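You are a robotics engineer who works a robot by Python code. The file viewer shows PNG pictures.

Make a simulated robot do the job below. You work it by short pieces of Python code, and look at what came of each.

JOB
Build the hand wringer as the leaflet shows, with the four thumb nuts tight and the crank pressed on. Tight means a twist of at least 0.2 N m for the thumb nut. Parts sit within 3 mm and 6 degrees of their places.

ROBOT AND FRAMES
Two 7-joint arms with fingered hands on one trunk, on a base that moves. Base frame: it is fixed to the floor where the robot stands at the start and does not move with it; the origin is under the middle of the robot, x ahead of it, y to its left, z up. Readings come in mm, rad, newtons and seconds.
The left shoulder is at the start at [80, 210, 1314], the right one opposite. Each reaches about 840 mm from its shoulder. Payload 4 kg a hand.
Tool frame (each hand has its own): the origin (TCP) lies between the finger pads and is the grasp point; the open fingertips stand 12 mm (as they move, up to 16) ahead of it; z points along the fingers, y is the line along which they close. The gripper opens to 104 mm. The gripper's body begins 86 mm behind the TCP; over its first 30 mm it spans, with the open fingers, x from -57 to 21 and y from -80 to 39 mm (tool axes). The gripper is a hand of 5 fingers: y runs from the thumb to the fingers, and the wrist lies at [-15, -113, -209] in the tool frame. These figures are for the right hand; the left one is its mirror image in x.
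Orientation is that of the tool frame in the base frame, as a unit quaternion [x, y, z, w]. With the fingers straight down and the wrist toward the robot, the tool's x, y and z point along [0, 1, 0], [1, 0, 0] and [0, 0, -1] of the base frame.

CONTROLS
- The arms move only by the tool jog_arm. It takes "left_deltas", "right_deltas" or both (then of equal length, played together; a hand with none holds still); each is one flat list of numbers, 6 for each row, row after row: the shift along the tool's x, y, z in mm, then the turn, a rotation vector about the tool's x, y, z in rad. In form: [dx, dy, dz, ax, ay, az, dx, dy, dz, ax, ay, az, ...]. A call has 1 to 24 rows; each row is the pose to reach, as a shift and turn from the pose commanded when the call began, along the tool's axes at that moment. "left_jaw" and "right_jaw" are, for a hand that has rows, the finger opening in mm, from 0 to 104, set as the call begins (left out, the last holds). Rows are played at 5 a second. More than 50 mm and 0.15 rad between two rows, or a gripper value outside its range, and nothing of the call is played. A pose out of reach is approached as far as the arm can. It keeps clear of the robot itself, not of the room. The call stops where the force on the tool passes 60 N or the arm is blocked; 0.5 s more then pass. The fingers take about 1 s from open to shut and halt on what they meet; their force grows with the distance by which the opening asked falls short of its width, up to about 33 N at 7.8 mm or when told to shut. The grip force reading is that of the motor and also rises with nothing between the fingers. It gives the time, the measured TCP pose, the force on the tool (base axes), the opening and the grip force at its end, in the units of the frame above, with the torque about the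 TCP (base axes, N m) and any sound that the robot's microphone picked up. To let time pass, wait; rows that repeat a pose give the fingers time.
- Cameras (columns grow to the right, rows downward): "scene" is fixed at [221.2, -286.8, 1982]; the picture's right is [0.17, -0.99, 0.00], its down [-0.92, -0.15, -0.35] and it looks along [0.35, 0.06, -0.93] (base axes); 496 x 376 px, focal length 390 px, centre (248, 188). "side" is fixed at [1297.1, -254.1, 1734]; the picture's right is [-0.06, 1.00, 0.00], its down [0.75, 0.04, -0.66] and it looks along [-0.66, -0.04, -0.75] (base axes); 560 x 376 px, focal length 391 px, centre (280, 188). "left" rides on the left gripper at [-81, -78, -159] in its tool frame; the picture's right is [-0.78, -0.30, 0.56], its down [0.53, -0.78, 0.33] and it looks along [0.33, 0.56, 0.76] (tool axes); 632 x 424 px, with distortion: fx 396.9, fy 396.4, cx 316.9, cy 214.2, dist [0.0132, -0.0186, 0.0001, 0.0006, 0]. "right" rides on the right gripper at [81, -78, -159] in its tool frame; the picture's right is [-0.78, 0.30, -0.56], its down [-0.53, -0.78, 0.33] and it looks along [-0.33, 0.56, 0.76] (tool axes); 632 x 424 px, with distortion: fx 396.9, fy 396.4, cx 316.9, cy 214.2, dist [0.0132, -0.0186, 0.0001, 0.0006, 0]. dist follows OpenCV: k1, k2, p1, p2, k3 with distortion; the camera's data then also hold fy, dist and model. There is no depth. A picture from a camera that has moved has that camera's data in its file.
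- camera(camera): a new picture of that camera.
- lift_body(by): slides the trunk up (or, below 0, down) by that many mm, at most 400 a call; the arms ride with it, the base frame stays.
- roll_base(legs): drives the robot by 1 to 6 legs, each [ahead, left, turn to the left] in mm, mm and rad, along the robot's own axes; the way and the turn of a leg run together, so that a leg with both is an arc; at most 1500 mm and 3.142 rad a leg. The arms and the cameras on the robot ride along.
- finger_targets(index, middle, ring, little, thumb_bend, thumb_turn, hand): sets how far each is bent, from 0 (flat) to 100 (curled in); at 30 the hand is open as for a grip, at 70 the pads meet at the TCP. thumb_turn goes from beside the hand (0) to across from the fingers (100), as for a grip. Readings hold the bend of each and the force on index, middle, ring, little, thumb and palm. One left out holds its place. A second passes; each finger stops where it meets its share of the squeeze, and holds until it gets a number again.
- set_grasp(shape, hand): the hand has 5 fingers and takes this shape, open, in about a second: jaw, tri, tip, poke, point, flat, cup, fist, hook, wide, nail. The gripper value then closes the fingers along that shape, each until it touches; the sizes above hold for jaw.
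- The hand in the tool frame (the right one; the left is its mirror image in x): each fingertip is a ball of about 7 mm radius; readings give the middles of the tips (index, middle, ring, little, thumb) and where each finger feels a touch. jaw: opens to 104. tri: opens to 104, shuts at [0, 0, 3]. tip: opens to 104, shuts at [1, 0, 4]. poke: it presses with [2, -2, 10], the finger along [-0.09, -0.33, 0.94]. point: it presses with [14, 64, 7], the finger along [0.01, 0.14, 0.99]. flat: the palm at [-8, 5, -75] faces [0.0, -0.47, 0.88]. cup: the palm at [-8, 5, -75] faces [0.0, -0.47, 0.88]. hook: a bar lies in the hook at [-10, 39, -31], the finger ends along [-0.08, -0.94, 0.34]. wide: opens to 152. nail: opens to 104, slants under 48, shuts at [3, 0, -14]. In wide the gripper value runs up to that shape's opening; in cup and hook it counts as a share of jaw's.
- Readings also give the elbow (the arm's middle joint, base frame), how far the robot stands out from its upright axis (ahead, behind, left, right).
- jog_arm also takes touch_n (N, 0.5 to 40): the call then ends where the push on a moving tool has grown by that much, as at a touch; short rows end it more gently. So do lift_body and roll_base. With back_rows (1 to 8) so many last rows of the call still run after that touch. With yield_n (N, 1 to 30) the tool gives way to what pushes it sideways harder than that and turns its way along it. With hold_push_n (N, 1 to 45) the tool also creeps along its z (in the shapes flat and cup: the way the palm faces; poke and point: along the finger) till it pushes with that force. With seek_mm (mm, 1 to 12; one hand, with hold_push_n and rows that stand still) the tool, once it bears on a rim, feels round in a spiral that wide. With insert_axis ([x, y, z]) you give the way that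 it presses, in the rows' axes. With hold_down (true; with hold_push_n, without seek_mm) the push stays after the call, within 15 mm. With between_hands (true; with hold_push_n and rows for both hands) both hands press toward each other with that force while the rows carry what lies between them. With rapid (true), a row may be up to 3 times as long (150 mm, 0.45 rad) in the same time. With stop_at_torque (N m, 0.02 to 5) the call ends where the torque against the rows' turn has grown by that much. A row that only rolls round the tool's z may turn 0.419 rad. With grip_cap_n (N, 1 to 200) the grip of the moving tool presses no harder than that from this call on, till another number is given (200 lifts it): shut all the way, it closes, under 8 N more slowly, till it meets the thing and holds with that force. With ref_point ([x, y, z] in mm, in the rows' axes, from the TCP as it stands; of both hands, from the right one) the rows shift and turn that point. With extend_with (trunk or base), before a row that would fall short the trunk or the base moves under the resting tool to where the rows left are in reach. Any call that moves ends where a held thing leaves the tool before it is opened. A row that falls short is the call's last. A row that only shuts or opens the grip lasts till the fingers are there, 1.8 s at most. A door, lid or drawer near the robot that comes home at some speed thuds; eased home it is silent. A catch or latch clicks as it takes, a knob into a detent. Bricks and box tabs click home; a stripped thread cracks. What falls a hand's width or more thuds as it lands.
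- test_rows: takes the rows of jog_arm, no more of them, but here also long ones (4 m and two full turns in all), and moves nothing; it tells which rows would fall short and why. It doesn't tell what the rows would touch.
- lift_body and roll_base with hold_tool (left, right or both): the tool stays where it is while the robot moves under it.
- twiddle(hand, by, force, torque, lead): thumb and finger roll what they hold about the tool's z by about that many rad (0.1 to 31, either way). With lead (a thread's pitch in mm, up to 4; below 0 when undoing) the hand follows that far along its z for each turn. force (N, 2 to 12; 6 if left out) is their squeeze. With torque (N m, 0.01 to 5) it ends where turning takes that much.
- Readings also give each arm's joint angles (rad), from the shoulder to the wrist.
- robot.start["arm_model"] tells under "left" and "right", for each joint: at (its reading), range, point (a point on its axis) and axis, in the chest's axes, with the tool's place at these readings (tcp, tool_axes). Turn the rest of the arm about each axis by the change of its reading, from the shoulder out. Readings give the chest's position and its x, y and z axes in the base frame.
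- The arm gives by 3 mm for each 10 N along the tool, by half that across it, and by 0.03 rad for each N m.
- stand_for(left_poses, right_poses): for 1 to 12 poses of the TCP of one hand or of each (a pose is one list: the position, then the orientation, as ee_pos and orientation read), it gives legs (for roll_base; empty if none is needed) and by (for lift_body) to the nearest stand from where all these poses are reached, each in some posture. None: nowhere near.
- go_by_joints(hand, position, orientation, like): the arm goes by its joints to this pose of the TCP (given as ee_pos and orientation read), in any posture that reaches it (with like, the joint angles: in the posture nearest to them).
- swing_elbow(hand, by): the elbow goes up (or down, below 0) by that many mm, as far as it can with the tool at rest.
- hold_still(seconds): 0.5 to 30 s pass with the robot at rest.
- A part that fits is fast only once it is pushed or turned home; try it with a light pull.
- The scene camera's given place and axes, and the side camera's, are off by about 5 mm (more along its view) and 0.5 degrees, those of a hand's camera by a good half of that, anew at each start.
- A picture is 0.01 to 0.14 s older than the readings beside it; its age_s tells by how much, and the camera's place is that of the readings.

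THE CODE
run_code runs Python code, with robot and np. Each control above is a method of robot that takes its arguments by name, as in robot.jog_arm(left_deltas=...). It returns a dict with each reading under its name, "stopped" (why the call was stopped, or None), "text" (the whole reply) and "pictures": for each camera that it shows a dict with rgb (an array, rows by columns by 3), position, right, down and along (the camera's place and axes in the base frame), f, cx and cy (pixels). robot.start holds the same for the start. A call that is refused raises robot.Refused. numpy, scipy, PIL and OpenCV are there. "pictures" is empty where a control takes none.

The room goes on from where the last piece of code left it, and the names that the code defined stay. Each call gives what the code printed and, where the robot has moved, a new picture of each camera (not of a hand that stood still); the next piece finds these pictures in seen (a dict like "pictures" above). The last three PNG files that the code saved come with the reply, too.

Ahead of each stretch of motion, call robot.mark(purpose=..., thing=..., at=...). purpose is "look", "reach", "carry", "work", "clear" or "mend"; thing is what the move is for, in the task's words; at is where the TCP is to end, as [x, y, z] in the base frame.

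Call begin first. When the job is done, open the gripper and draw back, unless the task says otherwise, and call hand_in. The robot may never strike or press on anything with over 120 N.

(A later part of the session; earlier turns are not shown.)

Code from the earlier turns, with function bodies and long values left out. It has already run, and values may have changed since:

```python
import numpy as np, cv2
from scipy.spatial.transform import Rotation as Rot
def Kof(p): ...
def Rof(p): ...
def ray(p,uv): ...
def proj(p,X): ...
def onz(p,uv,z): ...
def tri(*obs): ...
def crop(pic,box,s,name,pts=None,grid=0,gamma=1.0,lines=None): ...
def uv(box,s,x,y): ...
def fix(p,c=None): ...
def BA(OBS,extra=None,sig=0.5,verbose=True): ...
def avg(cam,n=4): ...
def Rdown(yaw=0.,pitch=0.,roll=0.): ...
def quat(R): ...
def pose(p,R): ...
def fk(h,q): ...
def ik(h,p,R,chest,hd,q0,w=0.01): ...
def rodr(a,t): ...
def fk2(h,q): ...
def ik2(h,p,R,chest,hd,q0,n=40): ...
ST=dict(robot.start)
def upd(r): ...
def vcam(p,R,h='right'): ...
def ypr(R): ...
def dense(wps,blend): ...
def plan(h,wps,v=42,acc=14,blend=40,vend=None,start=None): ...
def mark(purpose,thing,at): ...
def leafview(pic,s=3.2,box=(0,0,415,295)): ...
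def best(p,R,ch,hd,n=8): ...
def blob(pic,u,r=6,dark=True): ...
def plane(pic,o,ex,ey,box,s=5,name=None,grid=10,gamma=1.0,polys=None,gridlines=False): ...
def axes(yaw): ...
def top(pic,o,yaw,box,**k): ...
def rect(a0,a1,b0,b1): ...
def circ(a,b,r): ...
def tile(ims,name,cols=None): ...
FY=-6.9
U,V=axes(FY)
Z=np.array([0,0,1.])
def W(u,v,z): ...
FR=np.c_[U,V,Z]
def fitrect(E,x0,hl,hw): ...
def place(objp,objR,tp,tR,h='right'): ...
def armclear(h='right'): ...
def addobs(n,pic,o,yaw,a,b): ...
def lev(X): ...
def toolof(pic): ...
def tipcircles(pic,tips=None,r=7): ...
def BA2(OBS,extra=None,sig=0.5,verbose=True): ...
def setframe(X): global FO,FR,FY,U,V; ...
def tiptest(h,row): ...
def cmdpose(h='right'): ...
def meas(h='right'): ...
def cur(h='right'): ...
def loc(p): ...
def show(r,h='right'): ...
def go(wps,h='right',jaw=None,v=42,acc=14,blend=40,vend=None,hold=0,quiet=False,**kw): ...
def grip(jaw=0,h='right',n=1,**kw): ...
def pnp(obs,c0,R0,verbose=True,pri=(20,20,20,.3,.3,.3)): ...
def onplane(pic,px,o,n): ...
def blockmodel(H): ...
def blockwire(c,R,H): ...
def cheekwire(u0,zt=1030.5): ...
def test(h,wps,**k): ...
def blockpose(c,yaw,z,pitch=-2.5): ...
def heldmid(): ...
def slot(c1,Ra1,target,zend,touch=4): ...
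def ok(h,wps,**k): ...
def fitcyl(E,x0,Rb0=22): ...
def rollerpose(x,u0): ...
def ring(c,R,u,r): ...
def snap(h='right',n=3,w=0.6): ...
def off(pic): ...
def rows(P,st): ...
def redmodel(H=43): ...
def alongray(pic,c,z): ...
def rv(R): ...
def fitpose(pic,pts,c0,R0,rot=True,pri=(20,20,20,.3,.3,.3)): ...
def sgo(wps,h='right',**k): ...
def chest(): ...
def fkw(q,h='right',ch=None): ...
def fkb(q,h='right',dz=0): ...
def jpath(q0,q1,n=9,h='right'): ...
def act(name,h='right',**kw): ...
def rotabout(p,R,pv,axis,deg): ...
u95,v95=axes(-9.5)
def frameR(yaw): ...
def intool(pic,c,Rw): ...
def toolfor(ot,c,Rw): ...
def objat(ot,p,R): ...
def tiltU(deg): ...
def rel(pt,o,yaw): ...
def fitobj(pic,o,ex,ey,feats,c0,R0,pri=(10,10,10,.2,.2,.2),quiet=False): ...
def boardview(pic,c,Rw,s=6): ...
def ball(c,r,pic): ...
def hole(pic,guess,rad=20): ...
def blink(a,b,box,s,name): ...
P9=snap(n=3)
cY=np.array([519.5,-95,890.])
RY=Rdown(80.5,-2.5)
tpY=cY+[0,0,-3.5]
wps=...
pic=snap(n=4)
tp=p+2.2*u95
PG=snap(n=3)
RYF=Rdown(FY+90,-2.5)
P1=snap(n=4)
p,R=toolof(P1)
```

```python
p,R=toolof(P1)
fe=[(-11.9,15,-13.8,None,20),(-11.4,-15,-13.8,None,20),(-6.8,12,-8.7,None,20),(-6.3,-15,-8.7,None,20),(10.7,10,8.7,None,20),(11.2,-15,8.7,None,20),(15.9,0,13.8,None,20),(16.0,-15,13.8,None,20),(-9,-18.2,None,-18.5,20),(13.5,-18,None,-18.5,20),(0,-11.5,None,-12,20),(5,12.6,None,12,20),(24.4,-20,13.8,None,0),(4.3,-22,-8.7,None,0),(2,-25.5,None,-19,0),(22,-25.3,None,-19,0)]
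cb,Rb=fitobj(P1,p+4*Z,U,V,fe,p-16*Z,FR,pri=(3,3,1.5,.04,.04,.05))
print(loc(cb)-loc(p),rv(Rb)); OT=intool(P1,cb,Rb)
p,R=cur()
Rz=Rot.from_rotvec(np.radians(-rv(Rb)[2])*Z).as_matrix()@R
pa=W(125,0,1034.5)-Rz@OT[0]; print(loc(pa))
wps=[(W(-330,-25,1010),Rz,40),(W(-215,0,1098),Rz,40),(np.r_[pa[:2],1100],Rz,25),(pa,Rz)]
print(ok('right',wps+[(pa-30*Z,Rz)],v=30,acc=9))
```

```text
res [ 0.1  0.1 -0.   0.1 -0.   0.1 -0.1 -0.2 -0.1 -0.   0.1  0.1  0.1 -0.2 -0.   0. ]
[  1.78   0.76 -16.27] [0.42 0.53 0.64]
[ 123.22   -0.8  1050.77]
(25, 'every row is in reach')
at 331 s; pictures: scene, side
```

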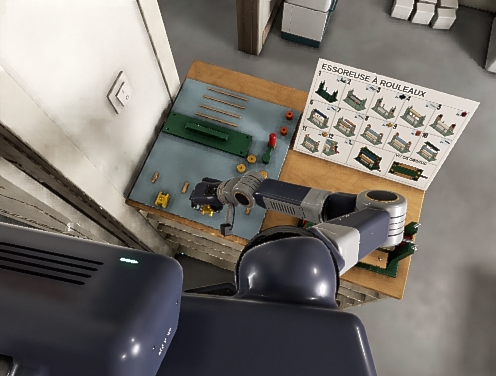

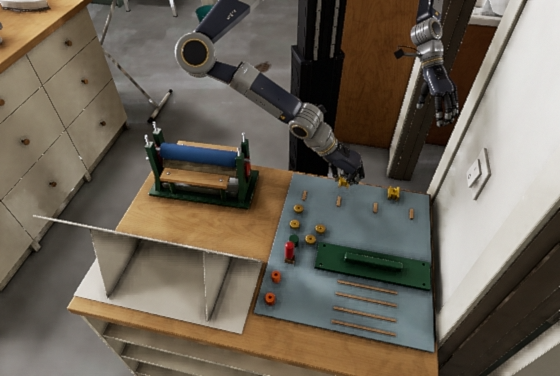

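```python
r=go(wps,v=30,acc=9)
P2=snap(n=4)
print(ST['right_touch'],ST['right_fingertips'],ST['right_joint angles'])
blink(P1,P2,(200,190,400,380),4,'b.png')
cb,Rb=objat(OT,*toolof(P2)); print(loc(cb),rv(Rb))
def cheekpolys(): return [rect(-7.8,7.8,16.6,40),rect(-7.8,7.8,-40,-16.6)]
tile([top(P2,W(125,0,1030.5),FY,(-40,40,-50,50),s=11,grid=5,gamma=0.7,polys=cheekpolys())],'a.png')
print(loc(fix(P2)['position']))
```

```text
t 336.7 | cmd [ 507.73 -643.03 1050.77] loc [ 123.22   -0.8  1050.77] ypr [82.7 -2.5  0. ] read-cmd [ 0.17 -0.57  0.53] [-0.07  0.28 -0.04] 
    F [0.7, -0.6, 0.3] T [0.04, -0.01, 0.02] w 19.9 ff [5.4, 4.6, 0.1, 0.0, 10.1, 0.0] elbow [296.2, -621.9, 1416.7]
    pic-cmd [-0.51  0.4   1.6 ] [-0.03  0.32  0.05]
[[8.6, 13.7, 3.7], [-8.5, 12.9, 4.6], None, None, [0.5, -15.0, 3.3]] [[9.0, 16.8, 4.4], [-8.7, 17.9, 4.0], [-26.0, -3.8, -65.5], [-37.2, -6.0, -71.2], [0.1, -21.3, 2.8]] [1.857, 1.503, -2.211, 0.916, 2.517, -1.456, -2.309]
[ 124.8    -0.37 1035.46] [0.48 0.53 0.02]
[ 209.19  -79.94 1205.09]
at 337 s; pictures: scene, right, side, b.png, a.png
```

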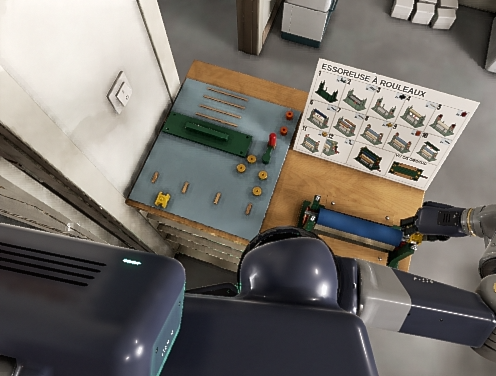

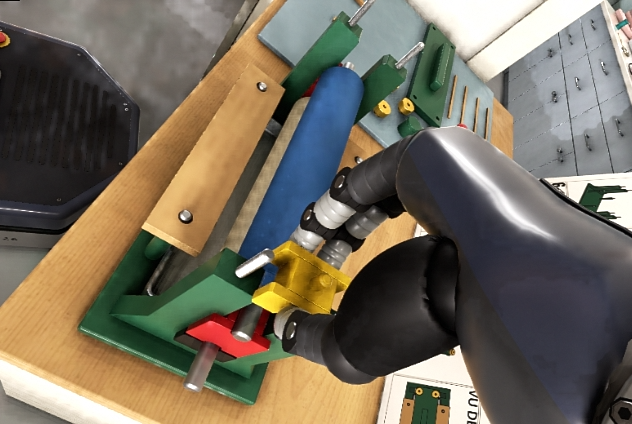

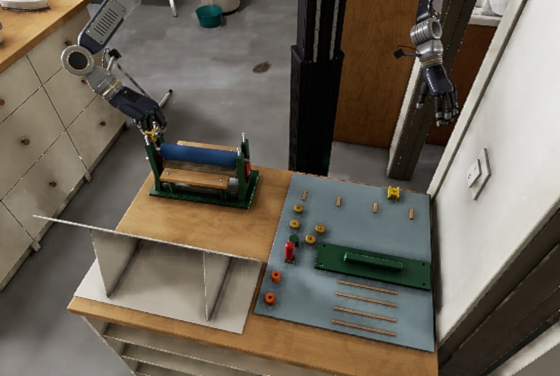

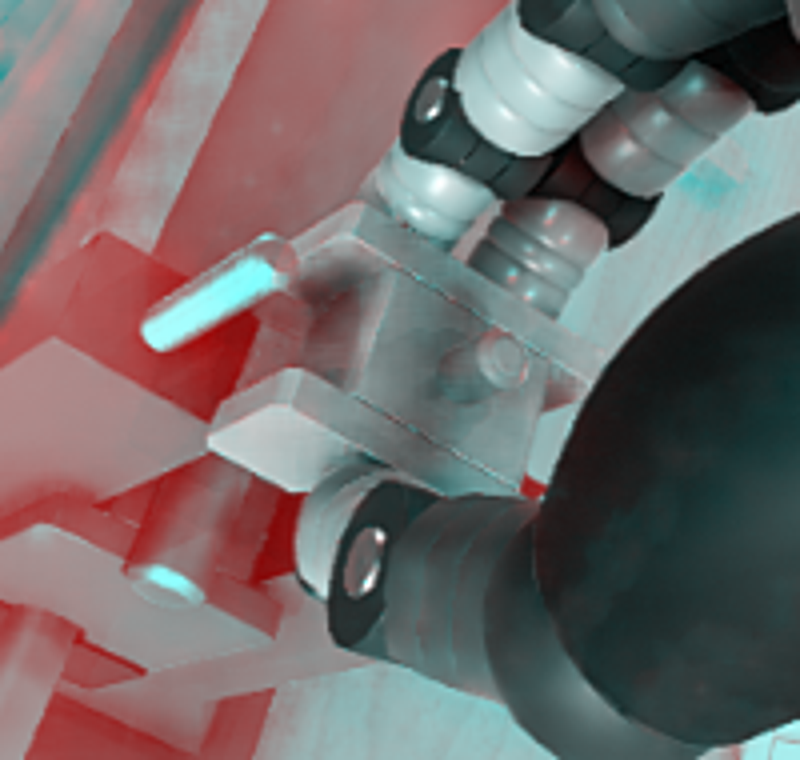

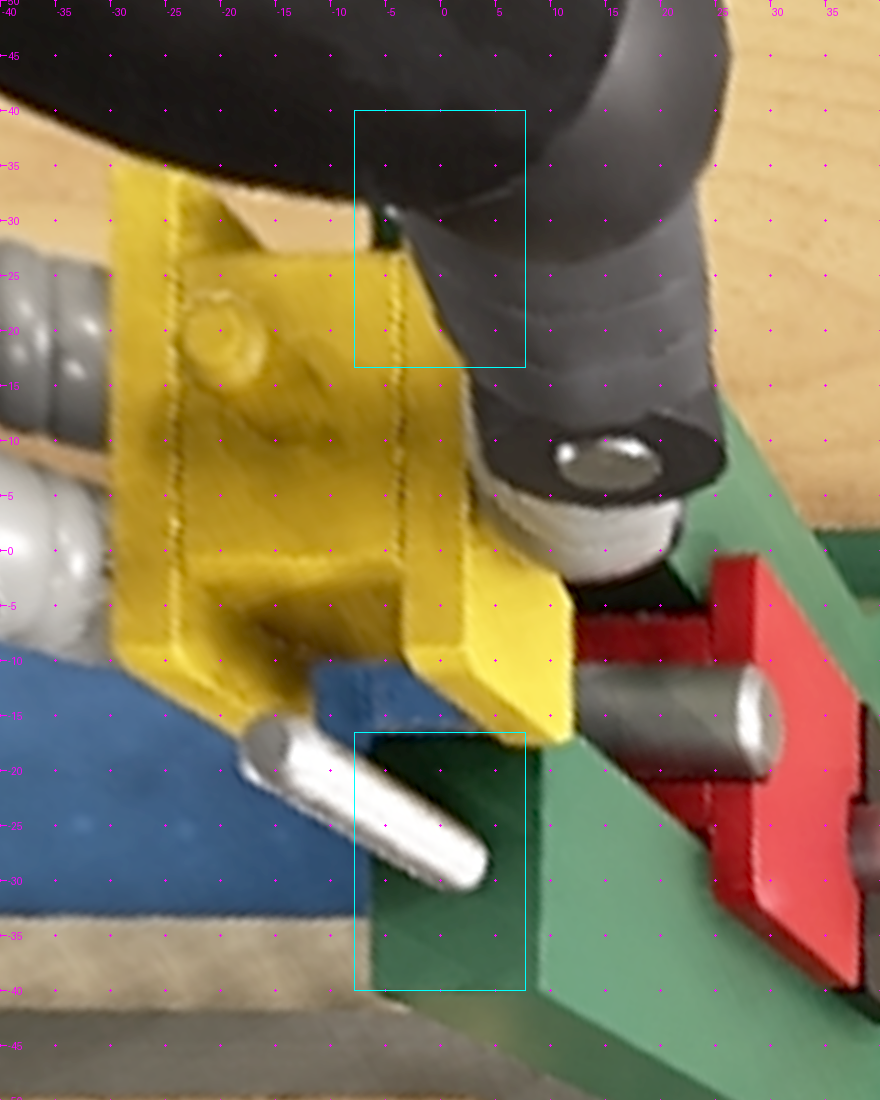

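```python
import inspect
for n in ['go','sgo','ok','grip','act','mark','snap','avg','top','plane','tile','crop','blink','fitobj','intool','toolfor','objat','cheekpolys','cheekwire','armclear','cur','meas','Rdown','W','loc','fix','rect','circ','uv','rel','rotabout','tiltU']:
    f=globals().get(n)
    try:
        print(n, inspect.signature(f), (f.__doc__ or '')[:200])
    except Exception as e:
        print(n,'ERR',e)
print(cur()); print(OT)
print(ST.keys() if isinstance(ST,dict) else type(ST))
```

```text
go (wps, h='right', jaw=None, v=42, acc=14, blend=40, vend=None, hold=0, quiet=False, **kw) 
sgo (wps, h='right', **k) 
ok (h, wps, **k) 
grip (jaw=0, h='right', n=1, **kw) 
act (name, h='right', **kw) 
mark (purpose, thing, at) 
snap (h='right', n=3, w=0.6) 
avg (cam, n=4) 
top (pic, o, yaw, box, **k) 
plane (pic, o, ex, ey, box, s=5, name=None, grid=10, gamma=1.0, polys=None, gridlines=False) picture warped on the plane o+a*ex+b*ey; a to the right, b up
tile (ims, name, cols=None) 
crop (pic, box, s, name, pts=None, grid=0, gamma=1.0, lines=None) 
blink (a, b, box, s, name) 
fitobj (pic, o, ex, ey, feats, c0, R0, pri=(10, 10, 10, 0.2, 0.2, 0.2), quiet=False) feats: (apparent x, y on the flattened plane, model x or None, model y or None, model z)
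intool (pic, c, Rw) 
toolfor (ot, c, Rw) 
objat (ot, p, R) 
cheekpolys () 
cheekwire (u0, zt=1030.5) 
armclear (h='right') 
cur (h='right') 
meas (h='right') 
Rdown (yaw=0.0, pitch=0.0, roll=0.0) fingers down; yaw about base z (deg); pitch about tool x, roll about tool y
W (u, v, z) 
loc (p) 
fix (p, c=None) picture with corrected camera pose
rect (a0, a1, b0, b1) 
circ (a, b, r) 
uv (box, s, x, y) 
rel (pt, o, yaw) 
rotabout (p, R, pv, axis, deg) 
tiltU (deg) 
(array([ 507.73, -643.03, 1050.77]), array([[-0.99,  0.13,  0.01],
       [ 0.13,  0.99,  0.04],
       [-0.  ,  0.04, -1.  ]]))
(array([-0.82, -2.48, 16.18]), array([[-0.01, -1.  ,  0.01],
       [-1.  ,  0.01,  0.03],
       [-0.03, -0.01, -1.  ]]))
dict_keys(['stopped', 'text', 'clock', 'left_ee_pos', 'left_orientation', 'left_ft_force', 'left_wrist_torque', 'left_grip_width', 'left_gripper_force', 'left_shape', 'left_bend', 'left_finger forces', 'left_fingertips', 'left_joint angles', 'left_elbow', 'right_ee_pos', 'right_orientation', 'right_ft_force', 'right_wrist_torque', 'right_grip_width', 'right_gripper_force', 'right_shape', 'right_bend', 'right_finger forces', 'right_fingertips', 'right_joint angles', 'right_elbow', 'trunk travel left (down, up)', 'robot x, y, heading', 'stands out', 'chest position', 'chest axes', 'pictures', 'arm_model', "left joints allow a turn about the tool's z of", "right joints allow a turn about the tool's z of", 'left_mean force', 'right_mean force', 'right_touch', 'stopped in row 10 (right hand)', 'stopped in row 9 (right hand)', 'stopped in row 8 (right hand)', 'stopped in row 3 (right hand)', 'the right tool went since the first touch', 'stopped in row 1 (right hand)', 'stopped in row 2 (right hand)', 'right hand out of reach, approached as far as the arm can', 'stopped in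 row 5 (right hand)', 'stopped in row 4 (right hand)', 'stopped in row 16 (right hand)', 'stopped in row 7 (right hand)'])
at 337 s; pictures: none, as the robot has not moved
```

```python
P=snap()
crop(P,(100,60,500,424),2.5,'a.png',gamma=0.8)
c,Rw=objat(OT,*toolof(P)); print(loc(c),ypr(toolof(P)[1]))
top(P,W(125,0,1030.5),FY,(-45,45,-55,55),s=8,name='b.png',gamma=0.8,polys=cheekpolys())
print(ST['right_joint angles'],ST['right_finger forces'],ST['right_grip_width'])
```

```text
pic-cmd [-0.51  0.4   1.6 ] [-0.03  0.32  0.05]
[ 124.8    -0.37 1035.46] [82.7 -2.5  0.2]
[1.857, 1.503, -2.211, 0.916, 2.517, -1.456, -2.309] [5.4, 4.6, 0.1, 0.0, 10.1, 0.0] 19.9
at 337 s; pictures: a.png, b.png
```

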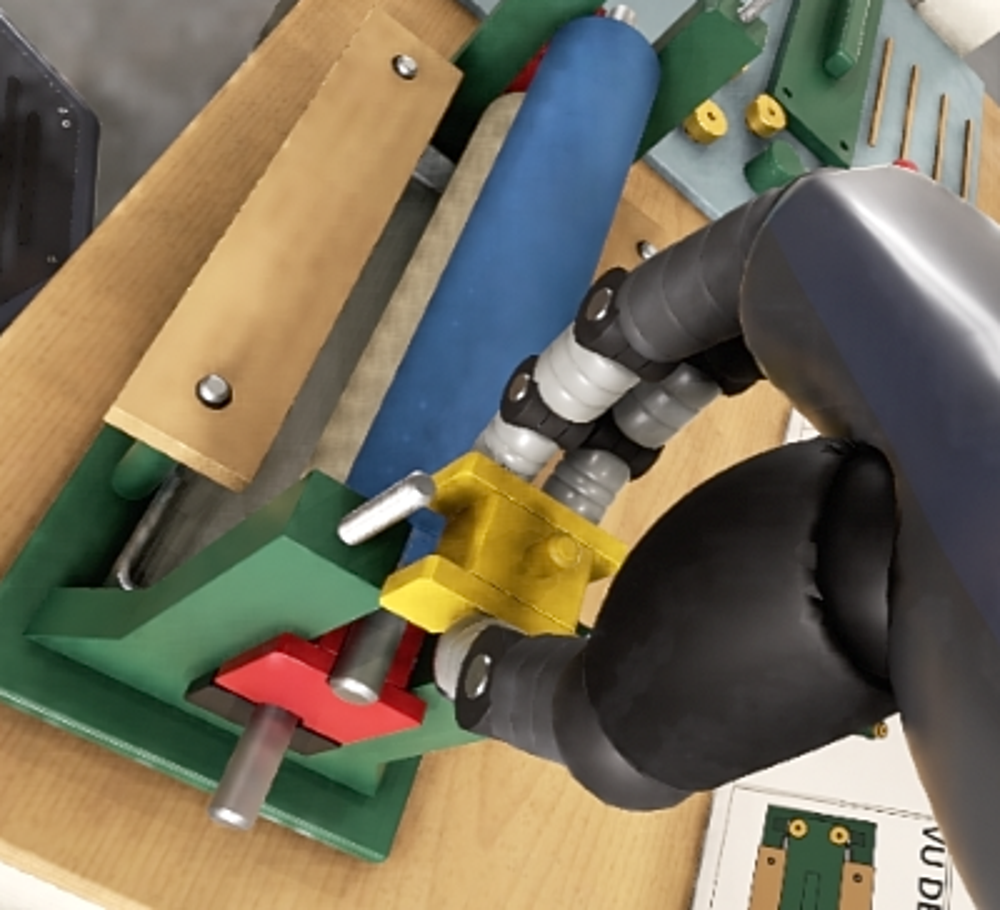

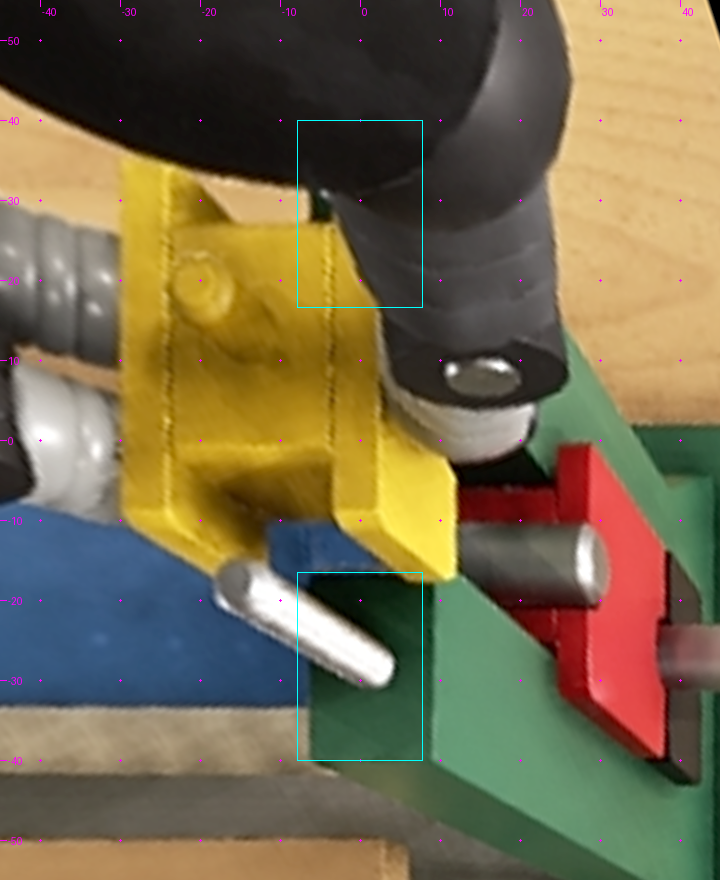

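```python
p,R=cur()
p1=p+1.5*U+0.4*V-2.0*Z
p2=p1.copy(); p2[2]=1021.5
mark('carry','yellow block',p2)
r=sgo([(p1,R,1),(p2,R)],v=6,acc=4,touch_n=4.5)
P=snap()
c,Rw=objat(OT,*toolof(P)); print(loc(c),ypr(toolof(P)[1]))
crop(P,(100,60,500,424),2.5,'a.png',gamma=0.8)
print(ST['right_joint angles'],ST['right_finger forces'],ST['right_grip_width'])
```

```text
t 338.4 | cmd [ 507.95 -644.56 1021.5 ] loc [ 124.72   -0.4  1021.5 ] ypr [82.7 -2.5  0. ] read-cmd [0.15 0.76 1.1 ] [-0.08  0.16  0.07] 
    F [0.0, 1.7, 1.7] T [-0.02, -0.08, 0.04] w 19.9 ff [5.4, 4.7, 0.0, 0.0, 10.0, 0.0] elbow [299.5, -620.7, 1390.4]
    pic-cmd [-1.64  1.69  2.55] [0.07 0.16 0.22]
[ 125.6    -0.72 1006.75] [82.8 -2.5  0.1]
[1.845, 1.419, -2.176, 0.845, 2.45, -1.457, -2.33] [5.4, 4.7, 0.0, 0.0, 10.0, 0.0] 19.9
at 338 s; pictures: scene, right, side, a.png
```

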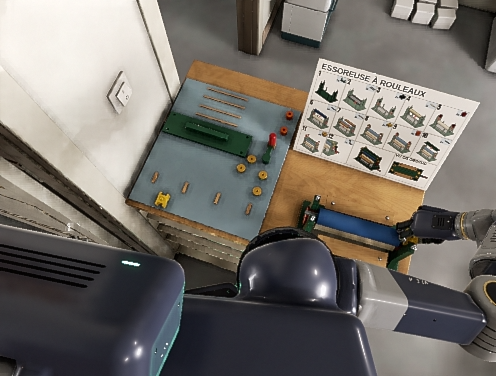

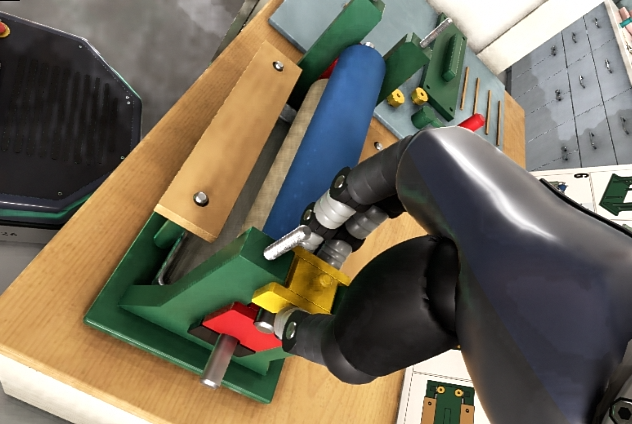

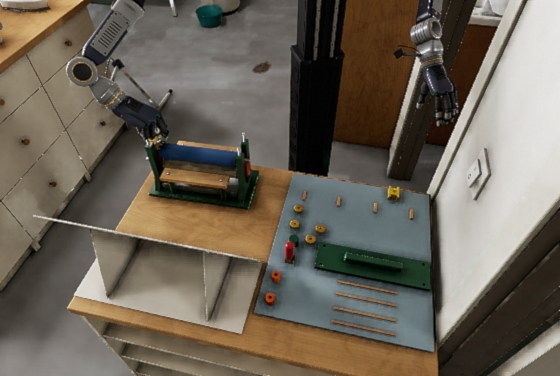

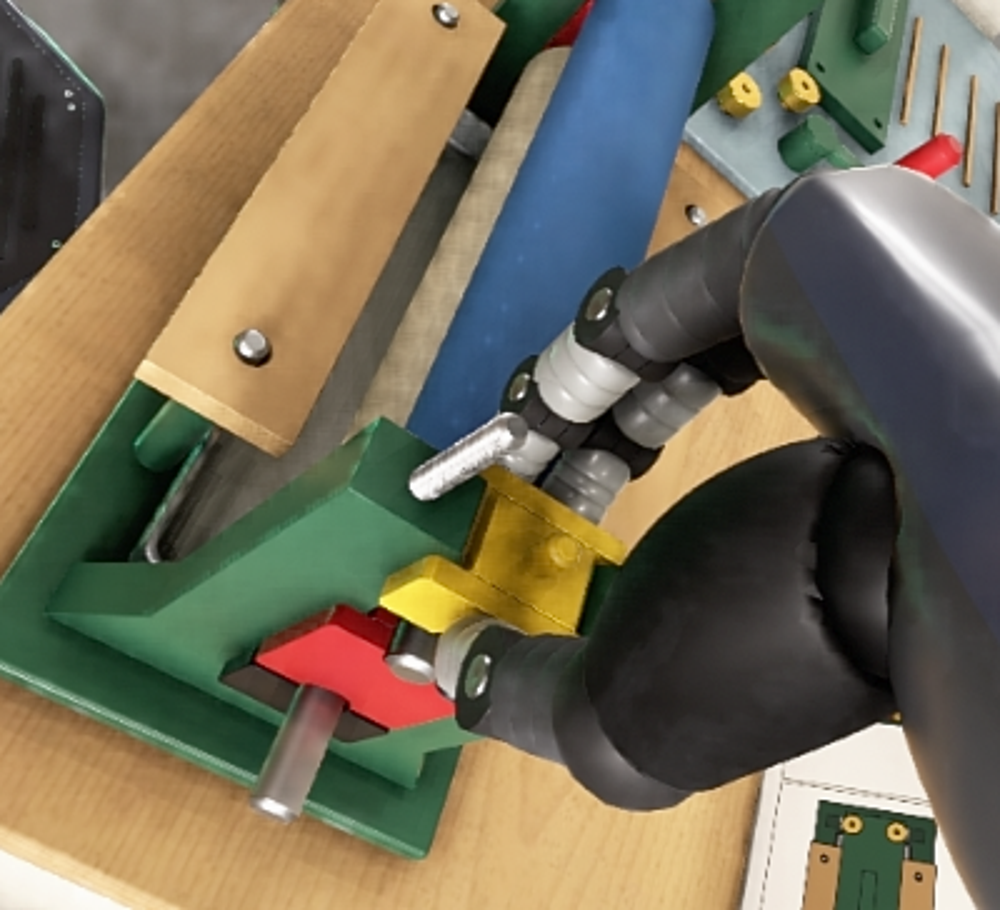

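```python
p,R=cur()
mark('clear','yellow block',p+75*Z)
r=grip(44)
P=snap()
crop(P,(100,60,500,424),2.5,'a.png',gamma=0.8)
plane(P,W(125+13.8+1,0,1000),V,Z,(-50,50,-70,50),s=7,name='b.png',gamma=0.8)
```

```text
t 340.1 | cmd [ 507.95 -644.56 1021.5 ] loc [ 124.72   -0.4  1021.5 ] ypr [82.7 -2.5  0. ] read-cmd [-5.55 -0.64  5.5 ] [-0.24 -0.63 -0.06] 
    F [-5.4, -0.8, 10.7] T [-0.01, -0.54, -0.08] w 44.2 ff [0.1, 0.0, 11.3, 0.0, 0.0, 0.1] elbow [294.6, -620.6, 1389.7]
    tips [[9.2, 28.8, 3.8], [-8.4, 29.3, 4.0], [-25.1, -7.4, -53.6], [-37.2, -8.5, -63.1], [0.0, -29.4, 2.3]] [53.0, 53.0, 94.0, 97.0, 54.0, 100.0]
    pic-cmd [-4.86 -0.01  5.66] [ 0.02 -0.39  0.01]
at 340 s; pictures: scene, right, side, a.png, b.png
```

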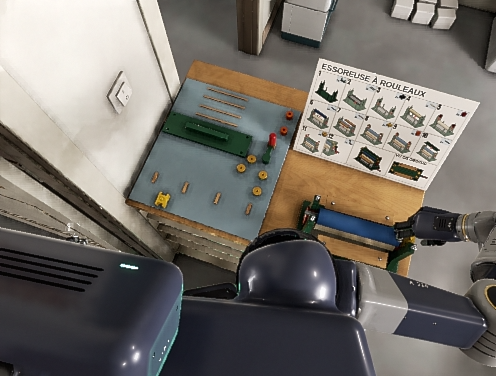

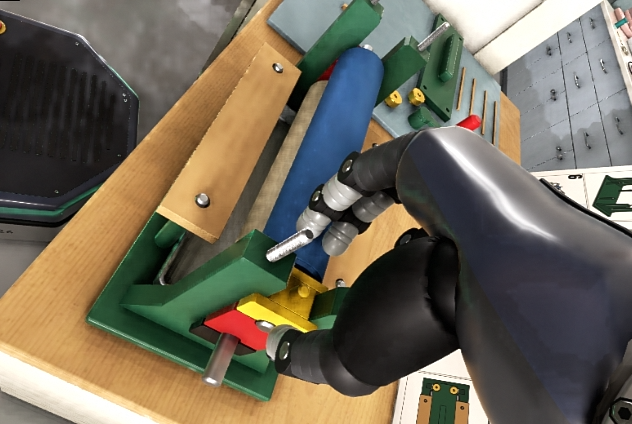

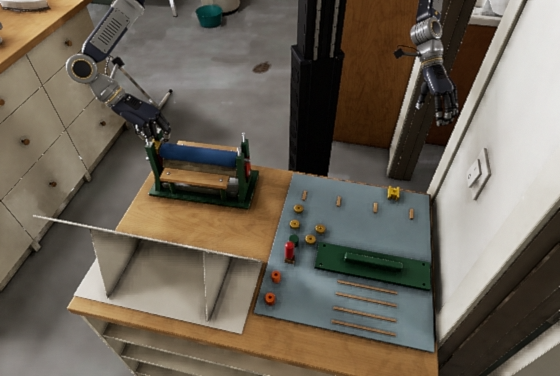

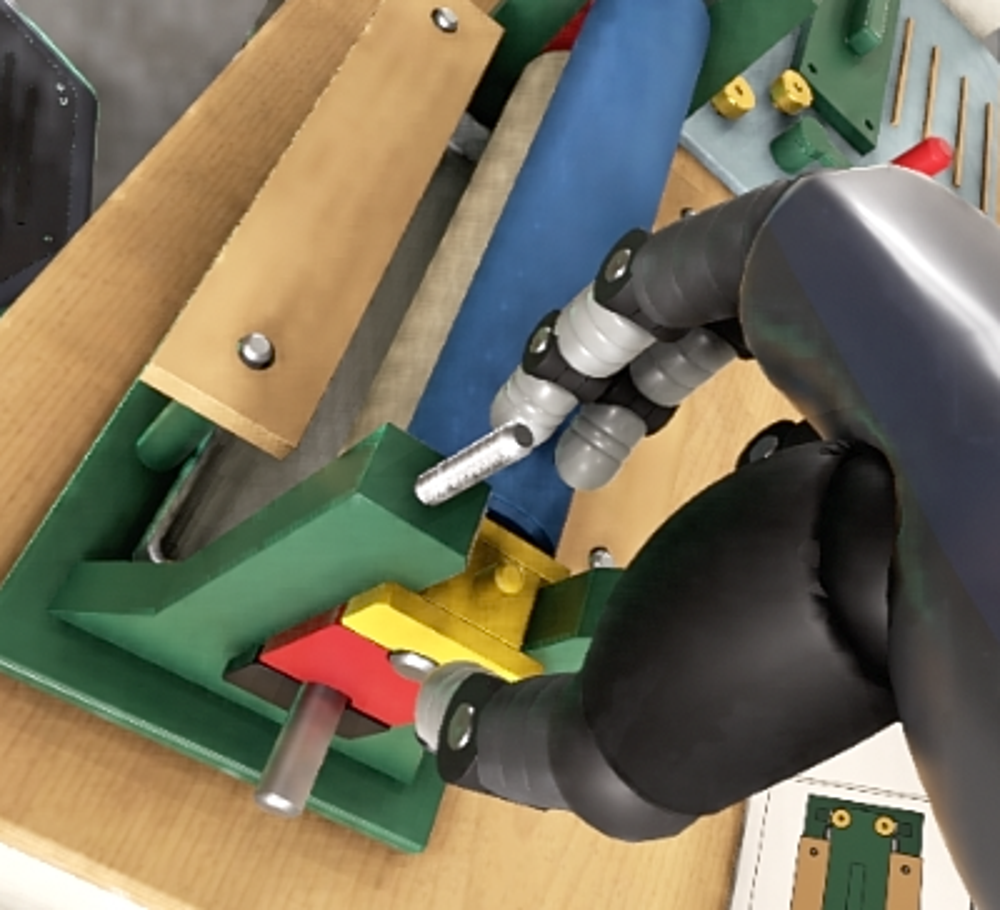

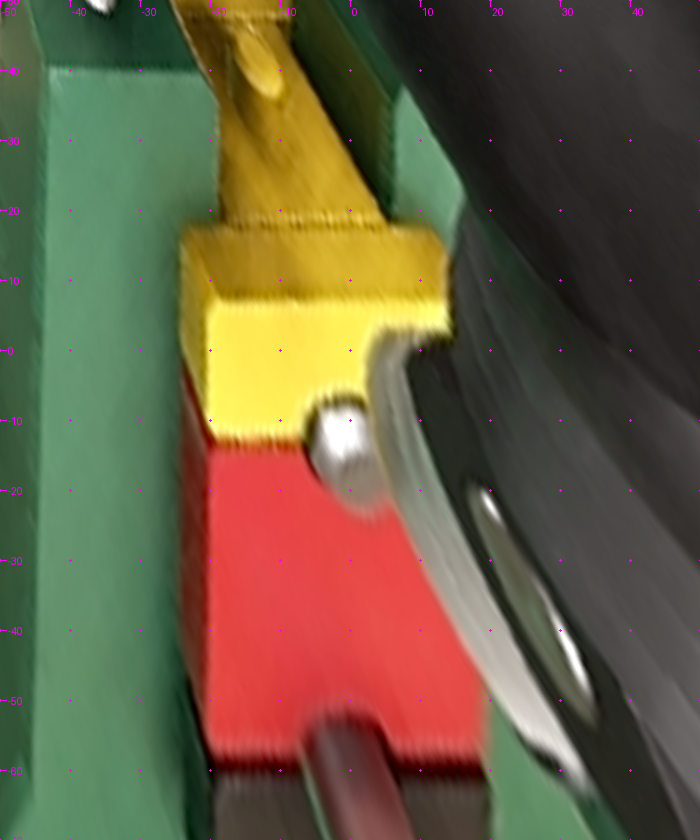

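```python
p,R=cur()
Rg=Rdown(80.5,-2.5)
yb=np.array([541.5,36,925.])
wps=[(p+[0,0,80],R,20),(W(-215,0,1102),R),(W(-330,-25,1030),Rg),(yb+[0,0,35],Rg,20),(yb,Rg)]
print(ok('right',wps))
mark('reach','yellow block',yb)
r=sgo(wps,jaw=46)
P=snap(); PY2=P
top(P,np.array([541.5,36,890]),-9.5,(-45,45,-45,45),s=8,name='a.png',gamma=0.8,polys=[rect(-13.8,13.8,-19.5,19.5)])
print(ST['right_joint angles'])
```

```text
(22, 'every row is in reach')
t 345.6 | cmd [541.5  36.  925. ] loc [-555.14  -45.95  925.  ] ypr [80.5 -2.5  0. ] read-cmd [ 0.5  1.1 -1.2] [0.16 0.19 0.09] 
    F [0.7, 0.2, 0.4] T [0.0, -0.01, 0.03] w 46.4 ff [0.0, 0.0, 0.1, 0.0, 0.0, 0.0] elbow [583.4, -250.4, 1375.4]
    pic-cmd [-1.36  0.88  0.5 ] [0.22 0.24 0.05]
[0.075, 1.347, -2.531, 1.321, 2.775, 0.216, -0.972]
at 346 s; pictures: scene, right, side, a.png
```

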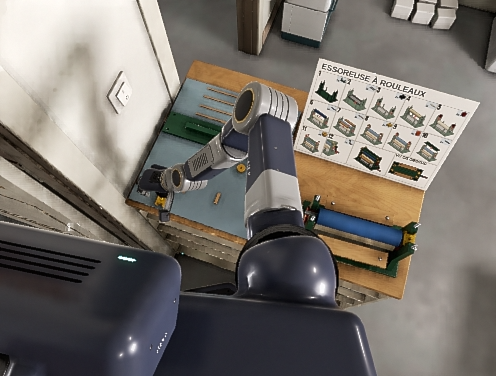

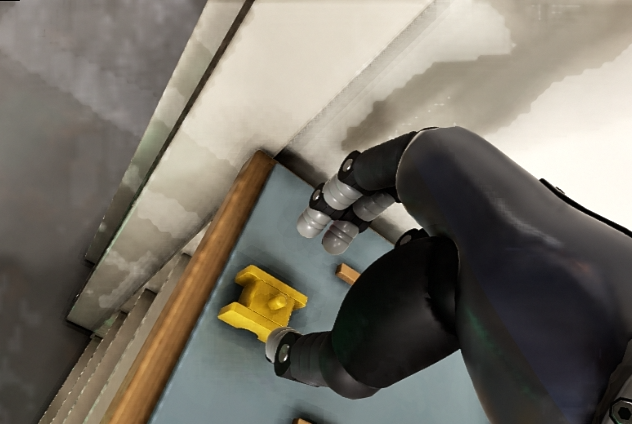

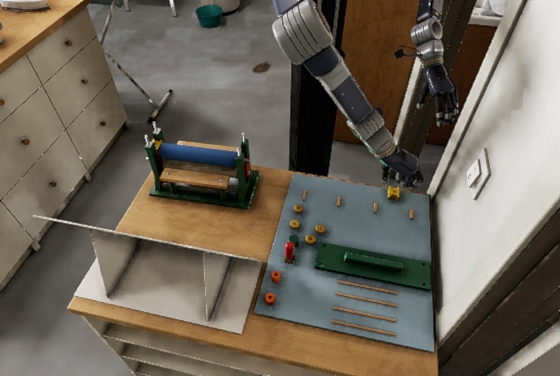

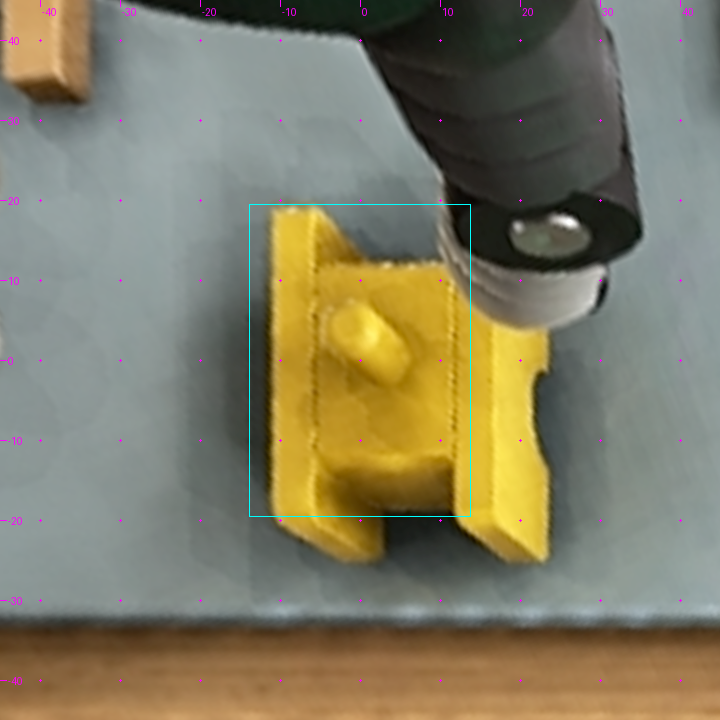

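```python
ex,ey=axes(-9.5)[:2]
b2=np.array([541.5,36,890])+2.8*ex-0.2*ey
pp,_=toolof(PY2); p,R=cur()
d=b2-pp; print(ex,ey,d)
g=p+d; g[2]=885.3
mark('reach','yellow block',g)
r=sgo([(np.array([g[0],g[1],908]),R,10),(g,R)],v=14,acc=8,touch_n=6)
r=grip(10,grip_cap_n=10)
P=snap(); PG2=P
top(P,b2,-9.5,(-45,45,-45,45),s=8,name='a.png',gamma=0.8,polys=[rect(-13.8,13.8,-19.5,19.5)])
```

```text
[-0.17 -0.99  0.  ] [ 0.99 -0.17  0.  ] [  0.16  -3.26 -35.3 ]
t 347.6 | cmd [541.66  32.74 885.3 ] loc [-551.93  -45.42  885.3 ] ypr [80.5 -2.5  0. ] read-cmd [-1.76  0.76  0.7 ] [0.16 0.19 0.09] 
    F [-0.4, 0.8, -0.2] T [0.02, 0.02, 0.0] w 46.4 ff [0.1, 0.1, 0.1, 0.0, 0.0, 0.1] elbow [572.8, -260.2, 1334.7]
t 348.9 | cmd [541.66  32.74 885.3 ] loc [-551.93  -45.42  885.3 ] ypr [80.5 -2.5  0. ] read-cmd [-1.76  0.86  0.7 ] [0.16 0.19 0.09] 
    F [0.1, -0.1, 0.7] T [-0.01, 0.01, 0.03] w 24.0 ff [4.7, 3.8, 0.0, 0.1, 8.6, 0.0] elbow [572.8, -260.2, 1334.7]
    tips [[7.7, 19.5, 3.5], [-9.1, 19.5, 3.9], [-24.9, -6.8, -60.0], [-35.8, -9.1, -66.7], [0.5, -19.7, 3.0]] [61.0, 61.0, 98.0, 100.0, 61.0, 100.0]
    pic-cmd [-1.65  0.41  1.21] [0.17 0.25 0.05]
at 349 s; pictures: scene, right, side, a.png
```

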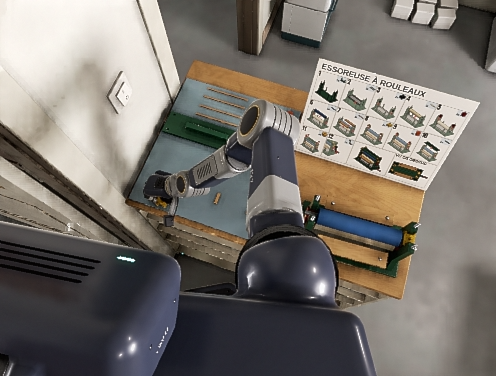

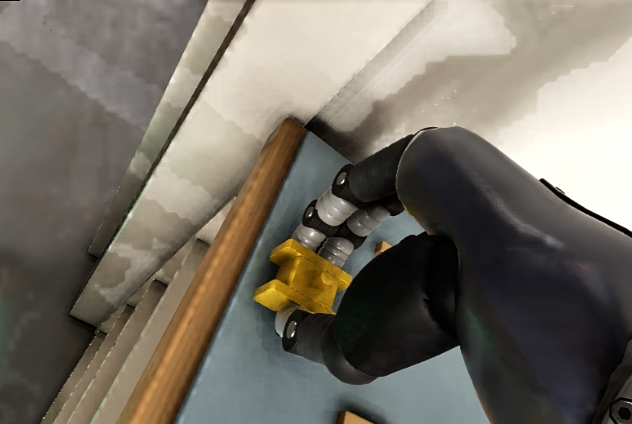

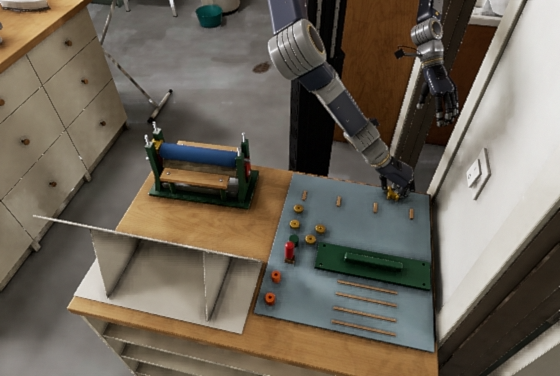

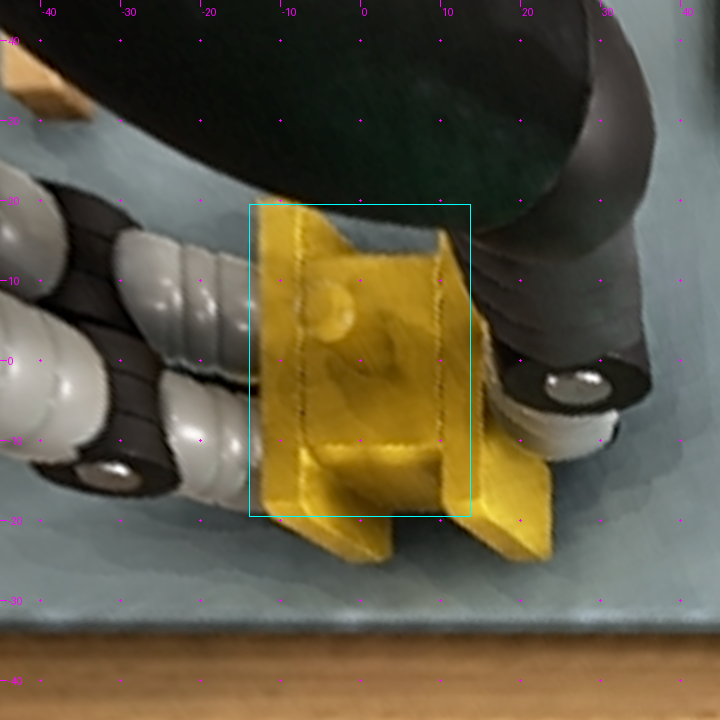

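```python
p,R=cur()
OT=intool(PG2,b2+1.2*ex+0.3*ey-20*Z,np.array([ex,ey,Z]).T); print(OT[0])
Rt=Rdown(FY+90,-2.5)
tgt=W(-126.3,-0.6,1056)
wps=[(p+[0,0,35],Rt,20),(W(-330,-25,1020),Rt),(W(-215,0,1098),Rt),(W(-126.3,-0.6,1098),Rt,25),(tgt,Rt)]
print(ok('right',wps,v=28))
mark('carry','yellow block',W(-126,0,1028))
r=sgo(wps,v=28,acc=9)
P=snap(); P1=P
blink(PG2,P,(220,200,400,360),5,'c.png')
c,Rw=objat(OT,*toolof(P)); print(loc(c),ypr(toolof(P)[1]))
top(P,W(-125,0,1030.5),FY,(-45,45,-55,55),s=8,name='b.png',gamma=0.8,polys=cheekpolys())
top(P,c+20*Z,FY,(-45,45,-45,45),s=8,name='a.png',gamma=0.8,polys=[rect(-13.8,13.8,-19.5,19.5)])
print(ST['right_joint angles'])
```

```text
[-0.46 -1.6  15.97]
(21, 'every row is in reach')
t 354.4 | cmd [ 536.85 -395.21 1056.  ] loc [-126.3   -0.6 1056. ] ypr [83.3 -2.5  0. ] read-cmd [ 0.15 -0.49  0.2 ] [0.04 0.26 0.12] 
    F [0.0, 0.8, -1.1] T [0.01, 0.0, 0.02] w 23.3 ff [4.0, 4.4, 0.0, 0.0, 8.4, 0.0] elbow [320.5, -621.1, 1442.8]
    pic-cmd [-1.23  1.07  0.98] [0.13 0.2  0.19]
[-125.96   -0.97 1040.56] [83.4 -2.6  0.1]
[1.78, 1.59, -2.238, 1.752, 2.372, -0.796, -1.724]
at 354 s; pictures: scene, right, side, c.png, b.png, a.png
```

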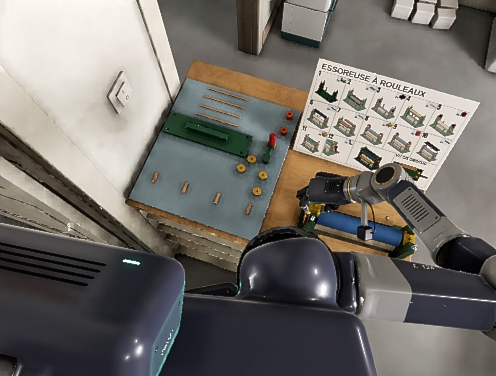

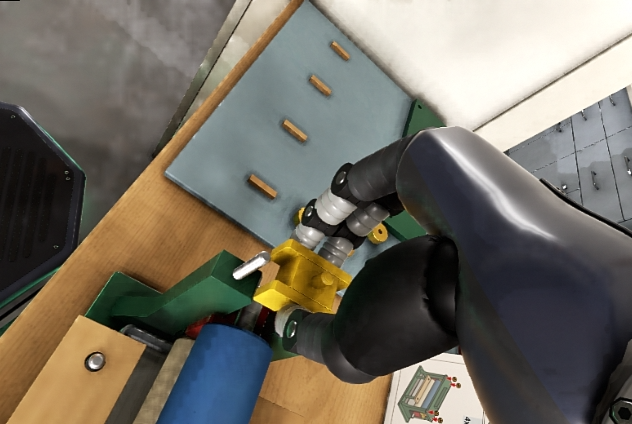

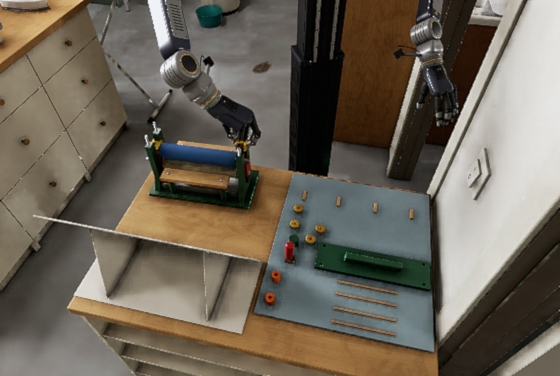

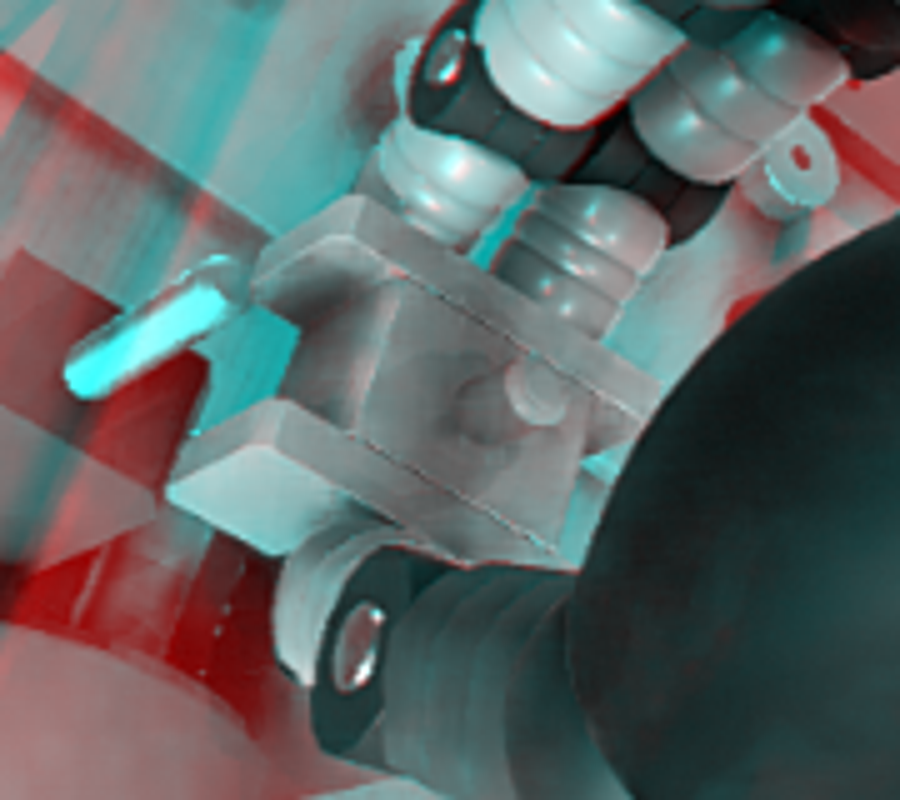

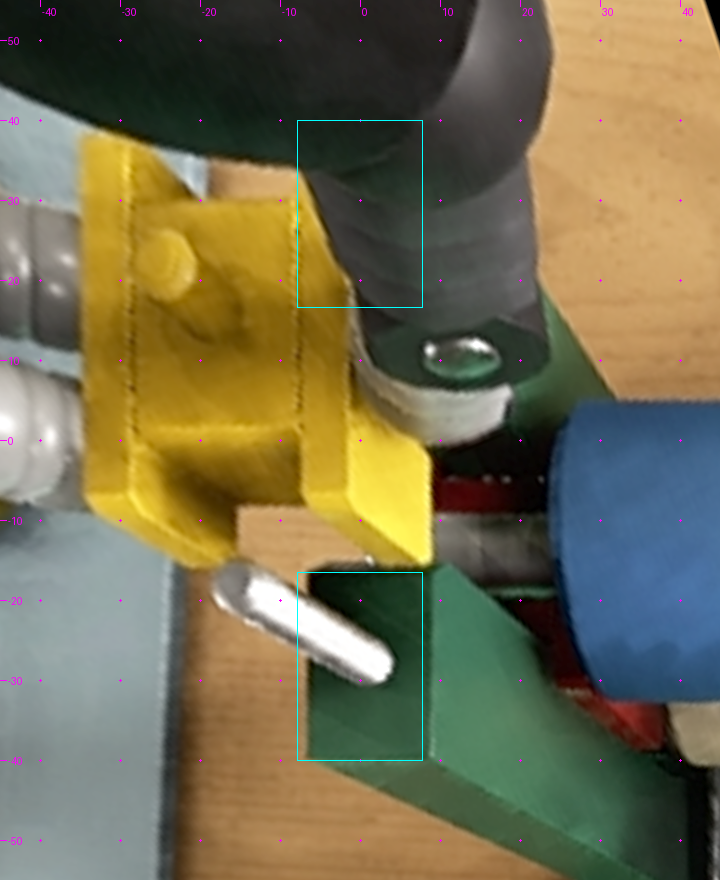

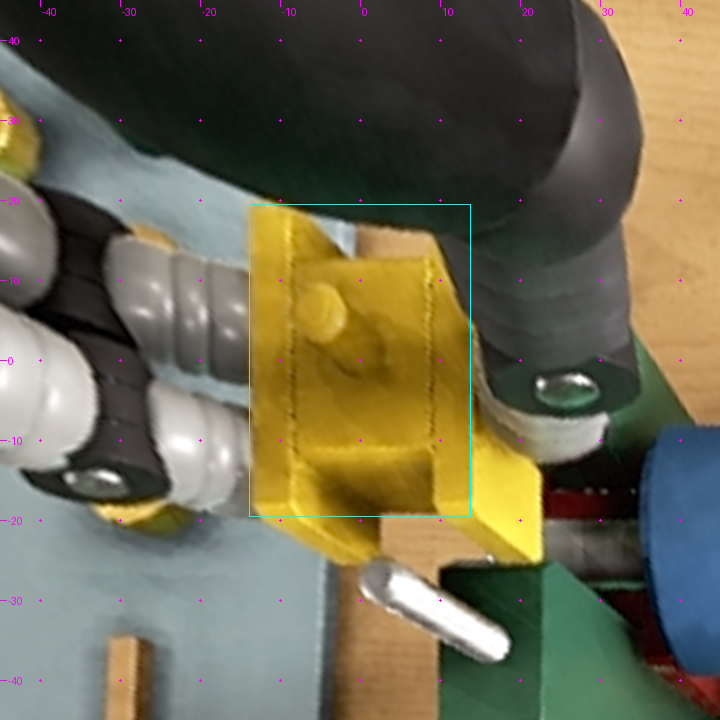

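```python
p,R=cur()
R2=Rdown(FY+90-0.6,-2.5)
p1=p+2.2*U+0.4*V-6.0*Z
p2=p1.copy(); p2[2]=1028.5
mark('carry','yellow block',p2)
r=sgo([(p1,R2,1),(p2,R2)],v=6,acc=4,touch_n=4.5)
P=snap()
c,Rw=objat(OT,*toolof(P)); print(loc(c),ypr(toolof(P)[1]))
blink(P1,P,(220,200,400,360),5,'c.png')
```

```text
t 356.0 | cmd [ 536.99 -397.44 1028.5 ] loc [-124.1   -0.2 1028.5] ypr [82.7 -2.5  0. ] read-cmd [ 0.31 -1.06  0.1 ] [0.04 0.26 0.27] 
    F [0.5, 0.0, 0.2] T [-0.01, 0.01, 0.0] w 23.6 ff [4.0, 4.5, 0.0, 0.0, 8.3, 0.1] elbow [328.5, -618.8, 1422.1]
    pic-cmd [-0.96  1.77  0.81] [0.24 0.33 0.27]
[-124.21   -0.49 1012.96] [82.9 -2.6  0.2]
at 356 s; pictures: scene, right, side, c.png
```

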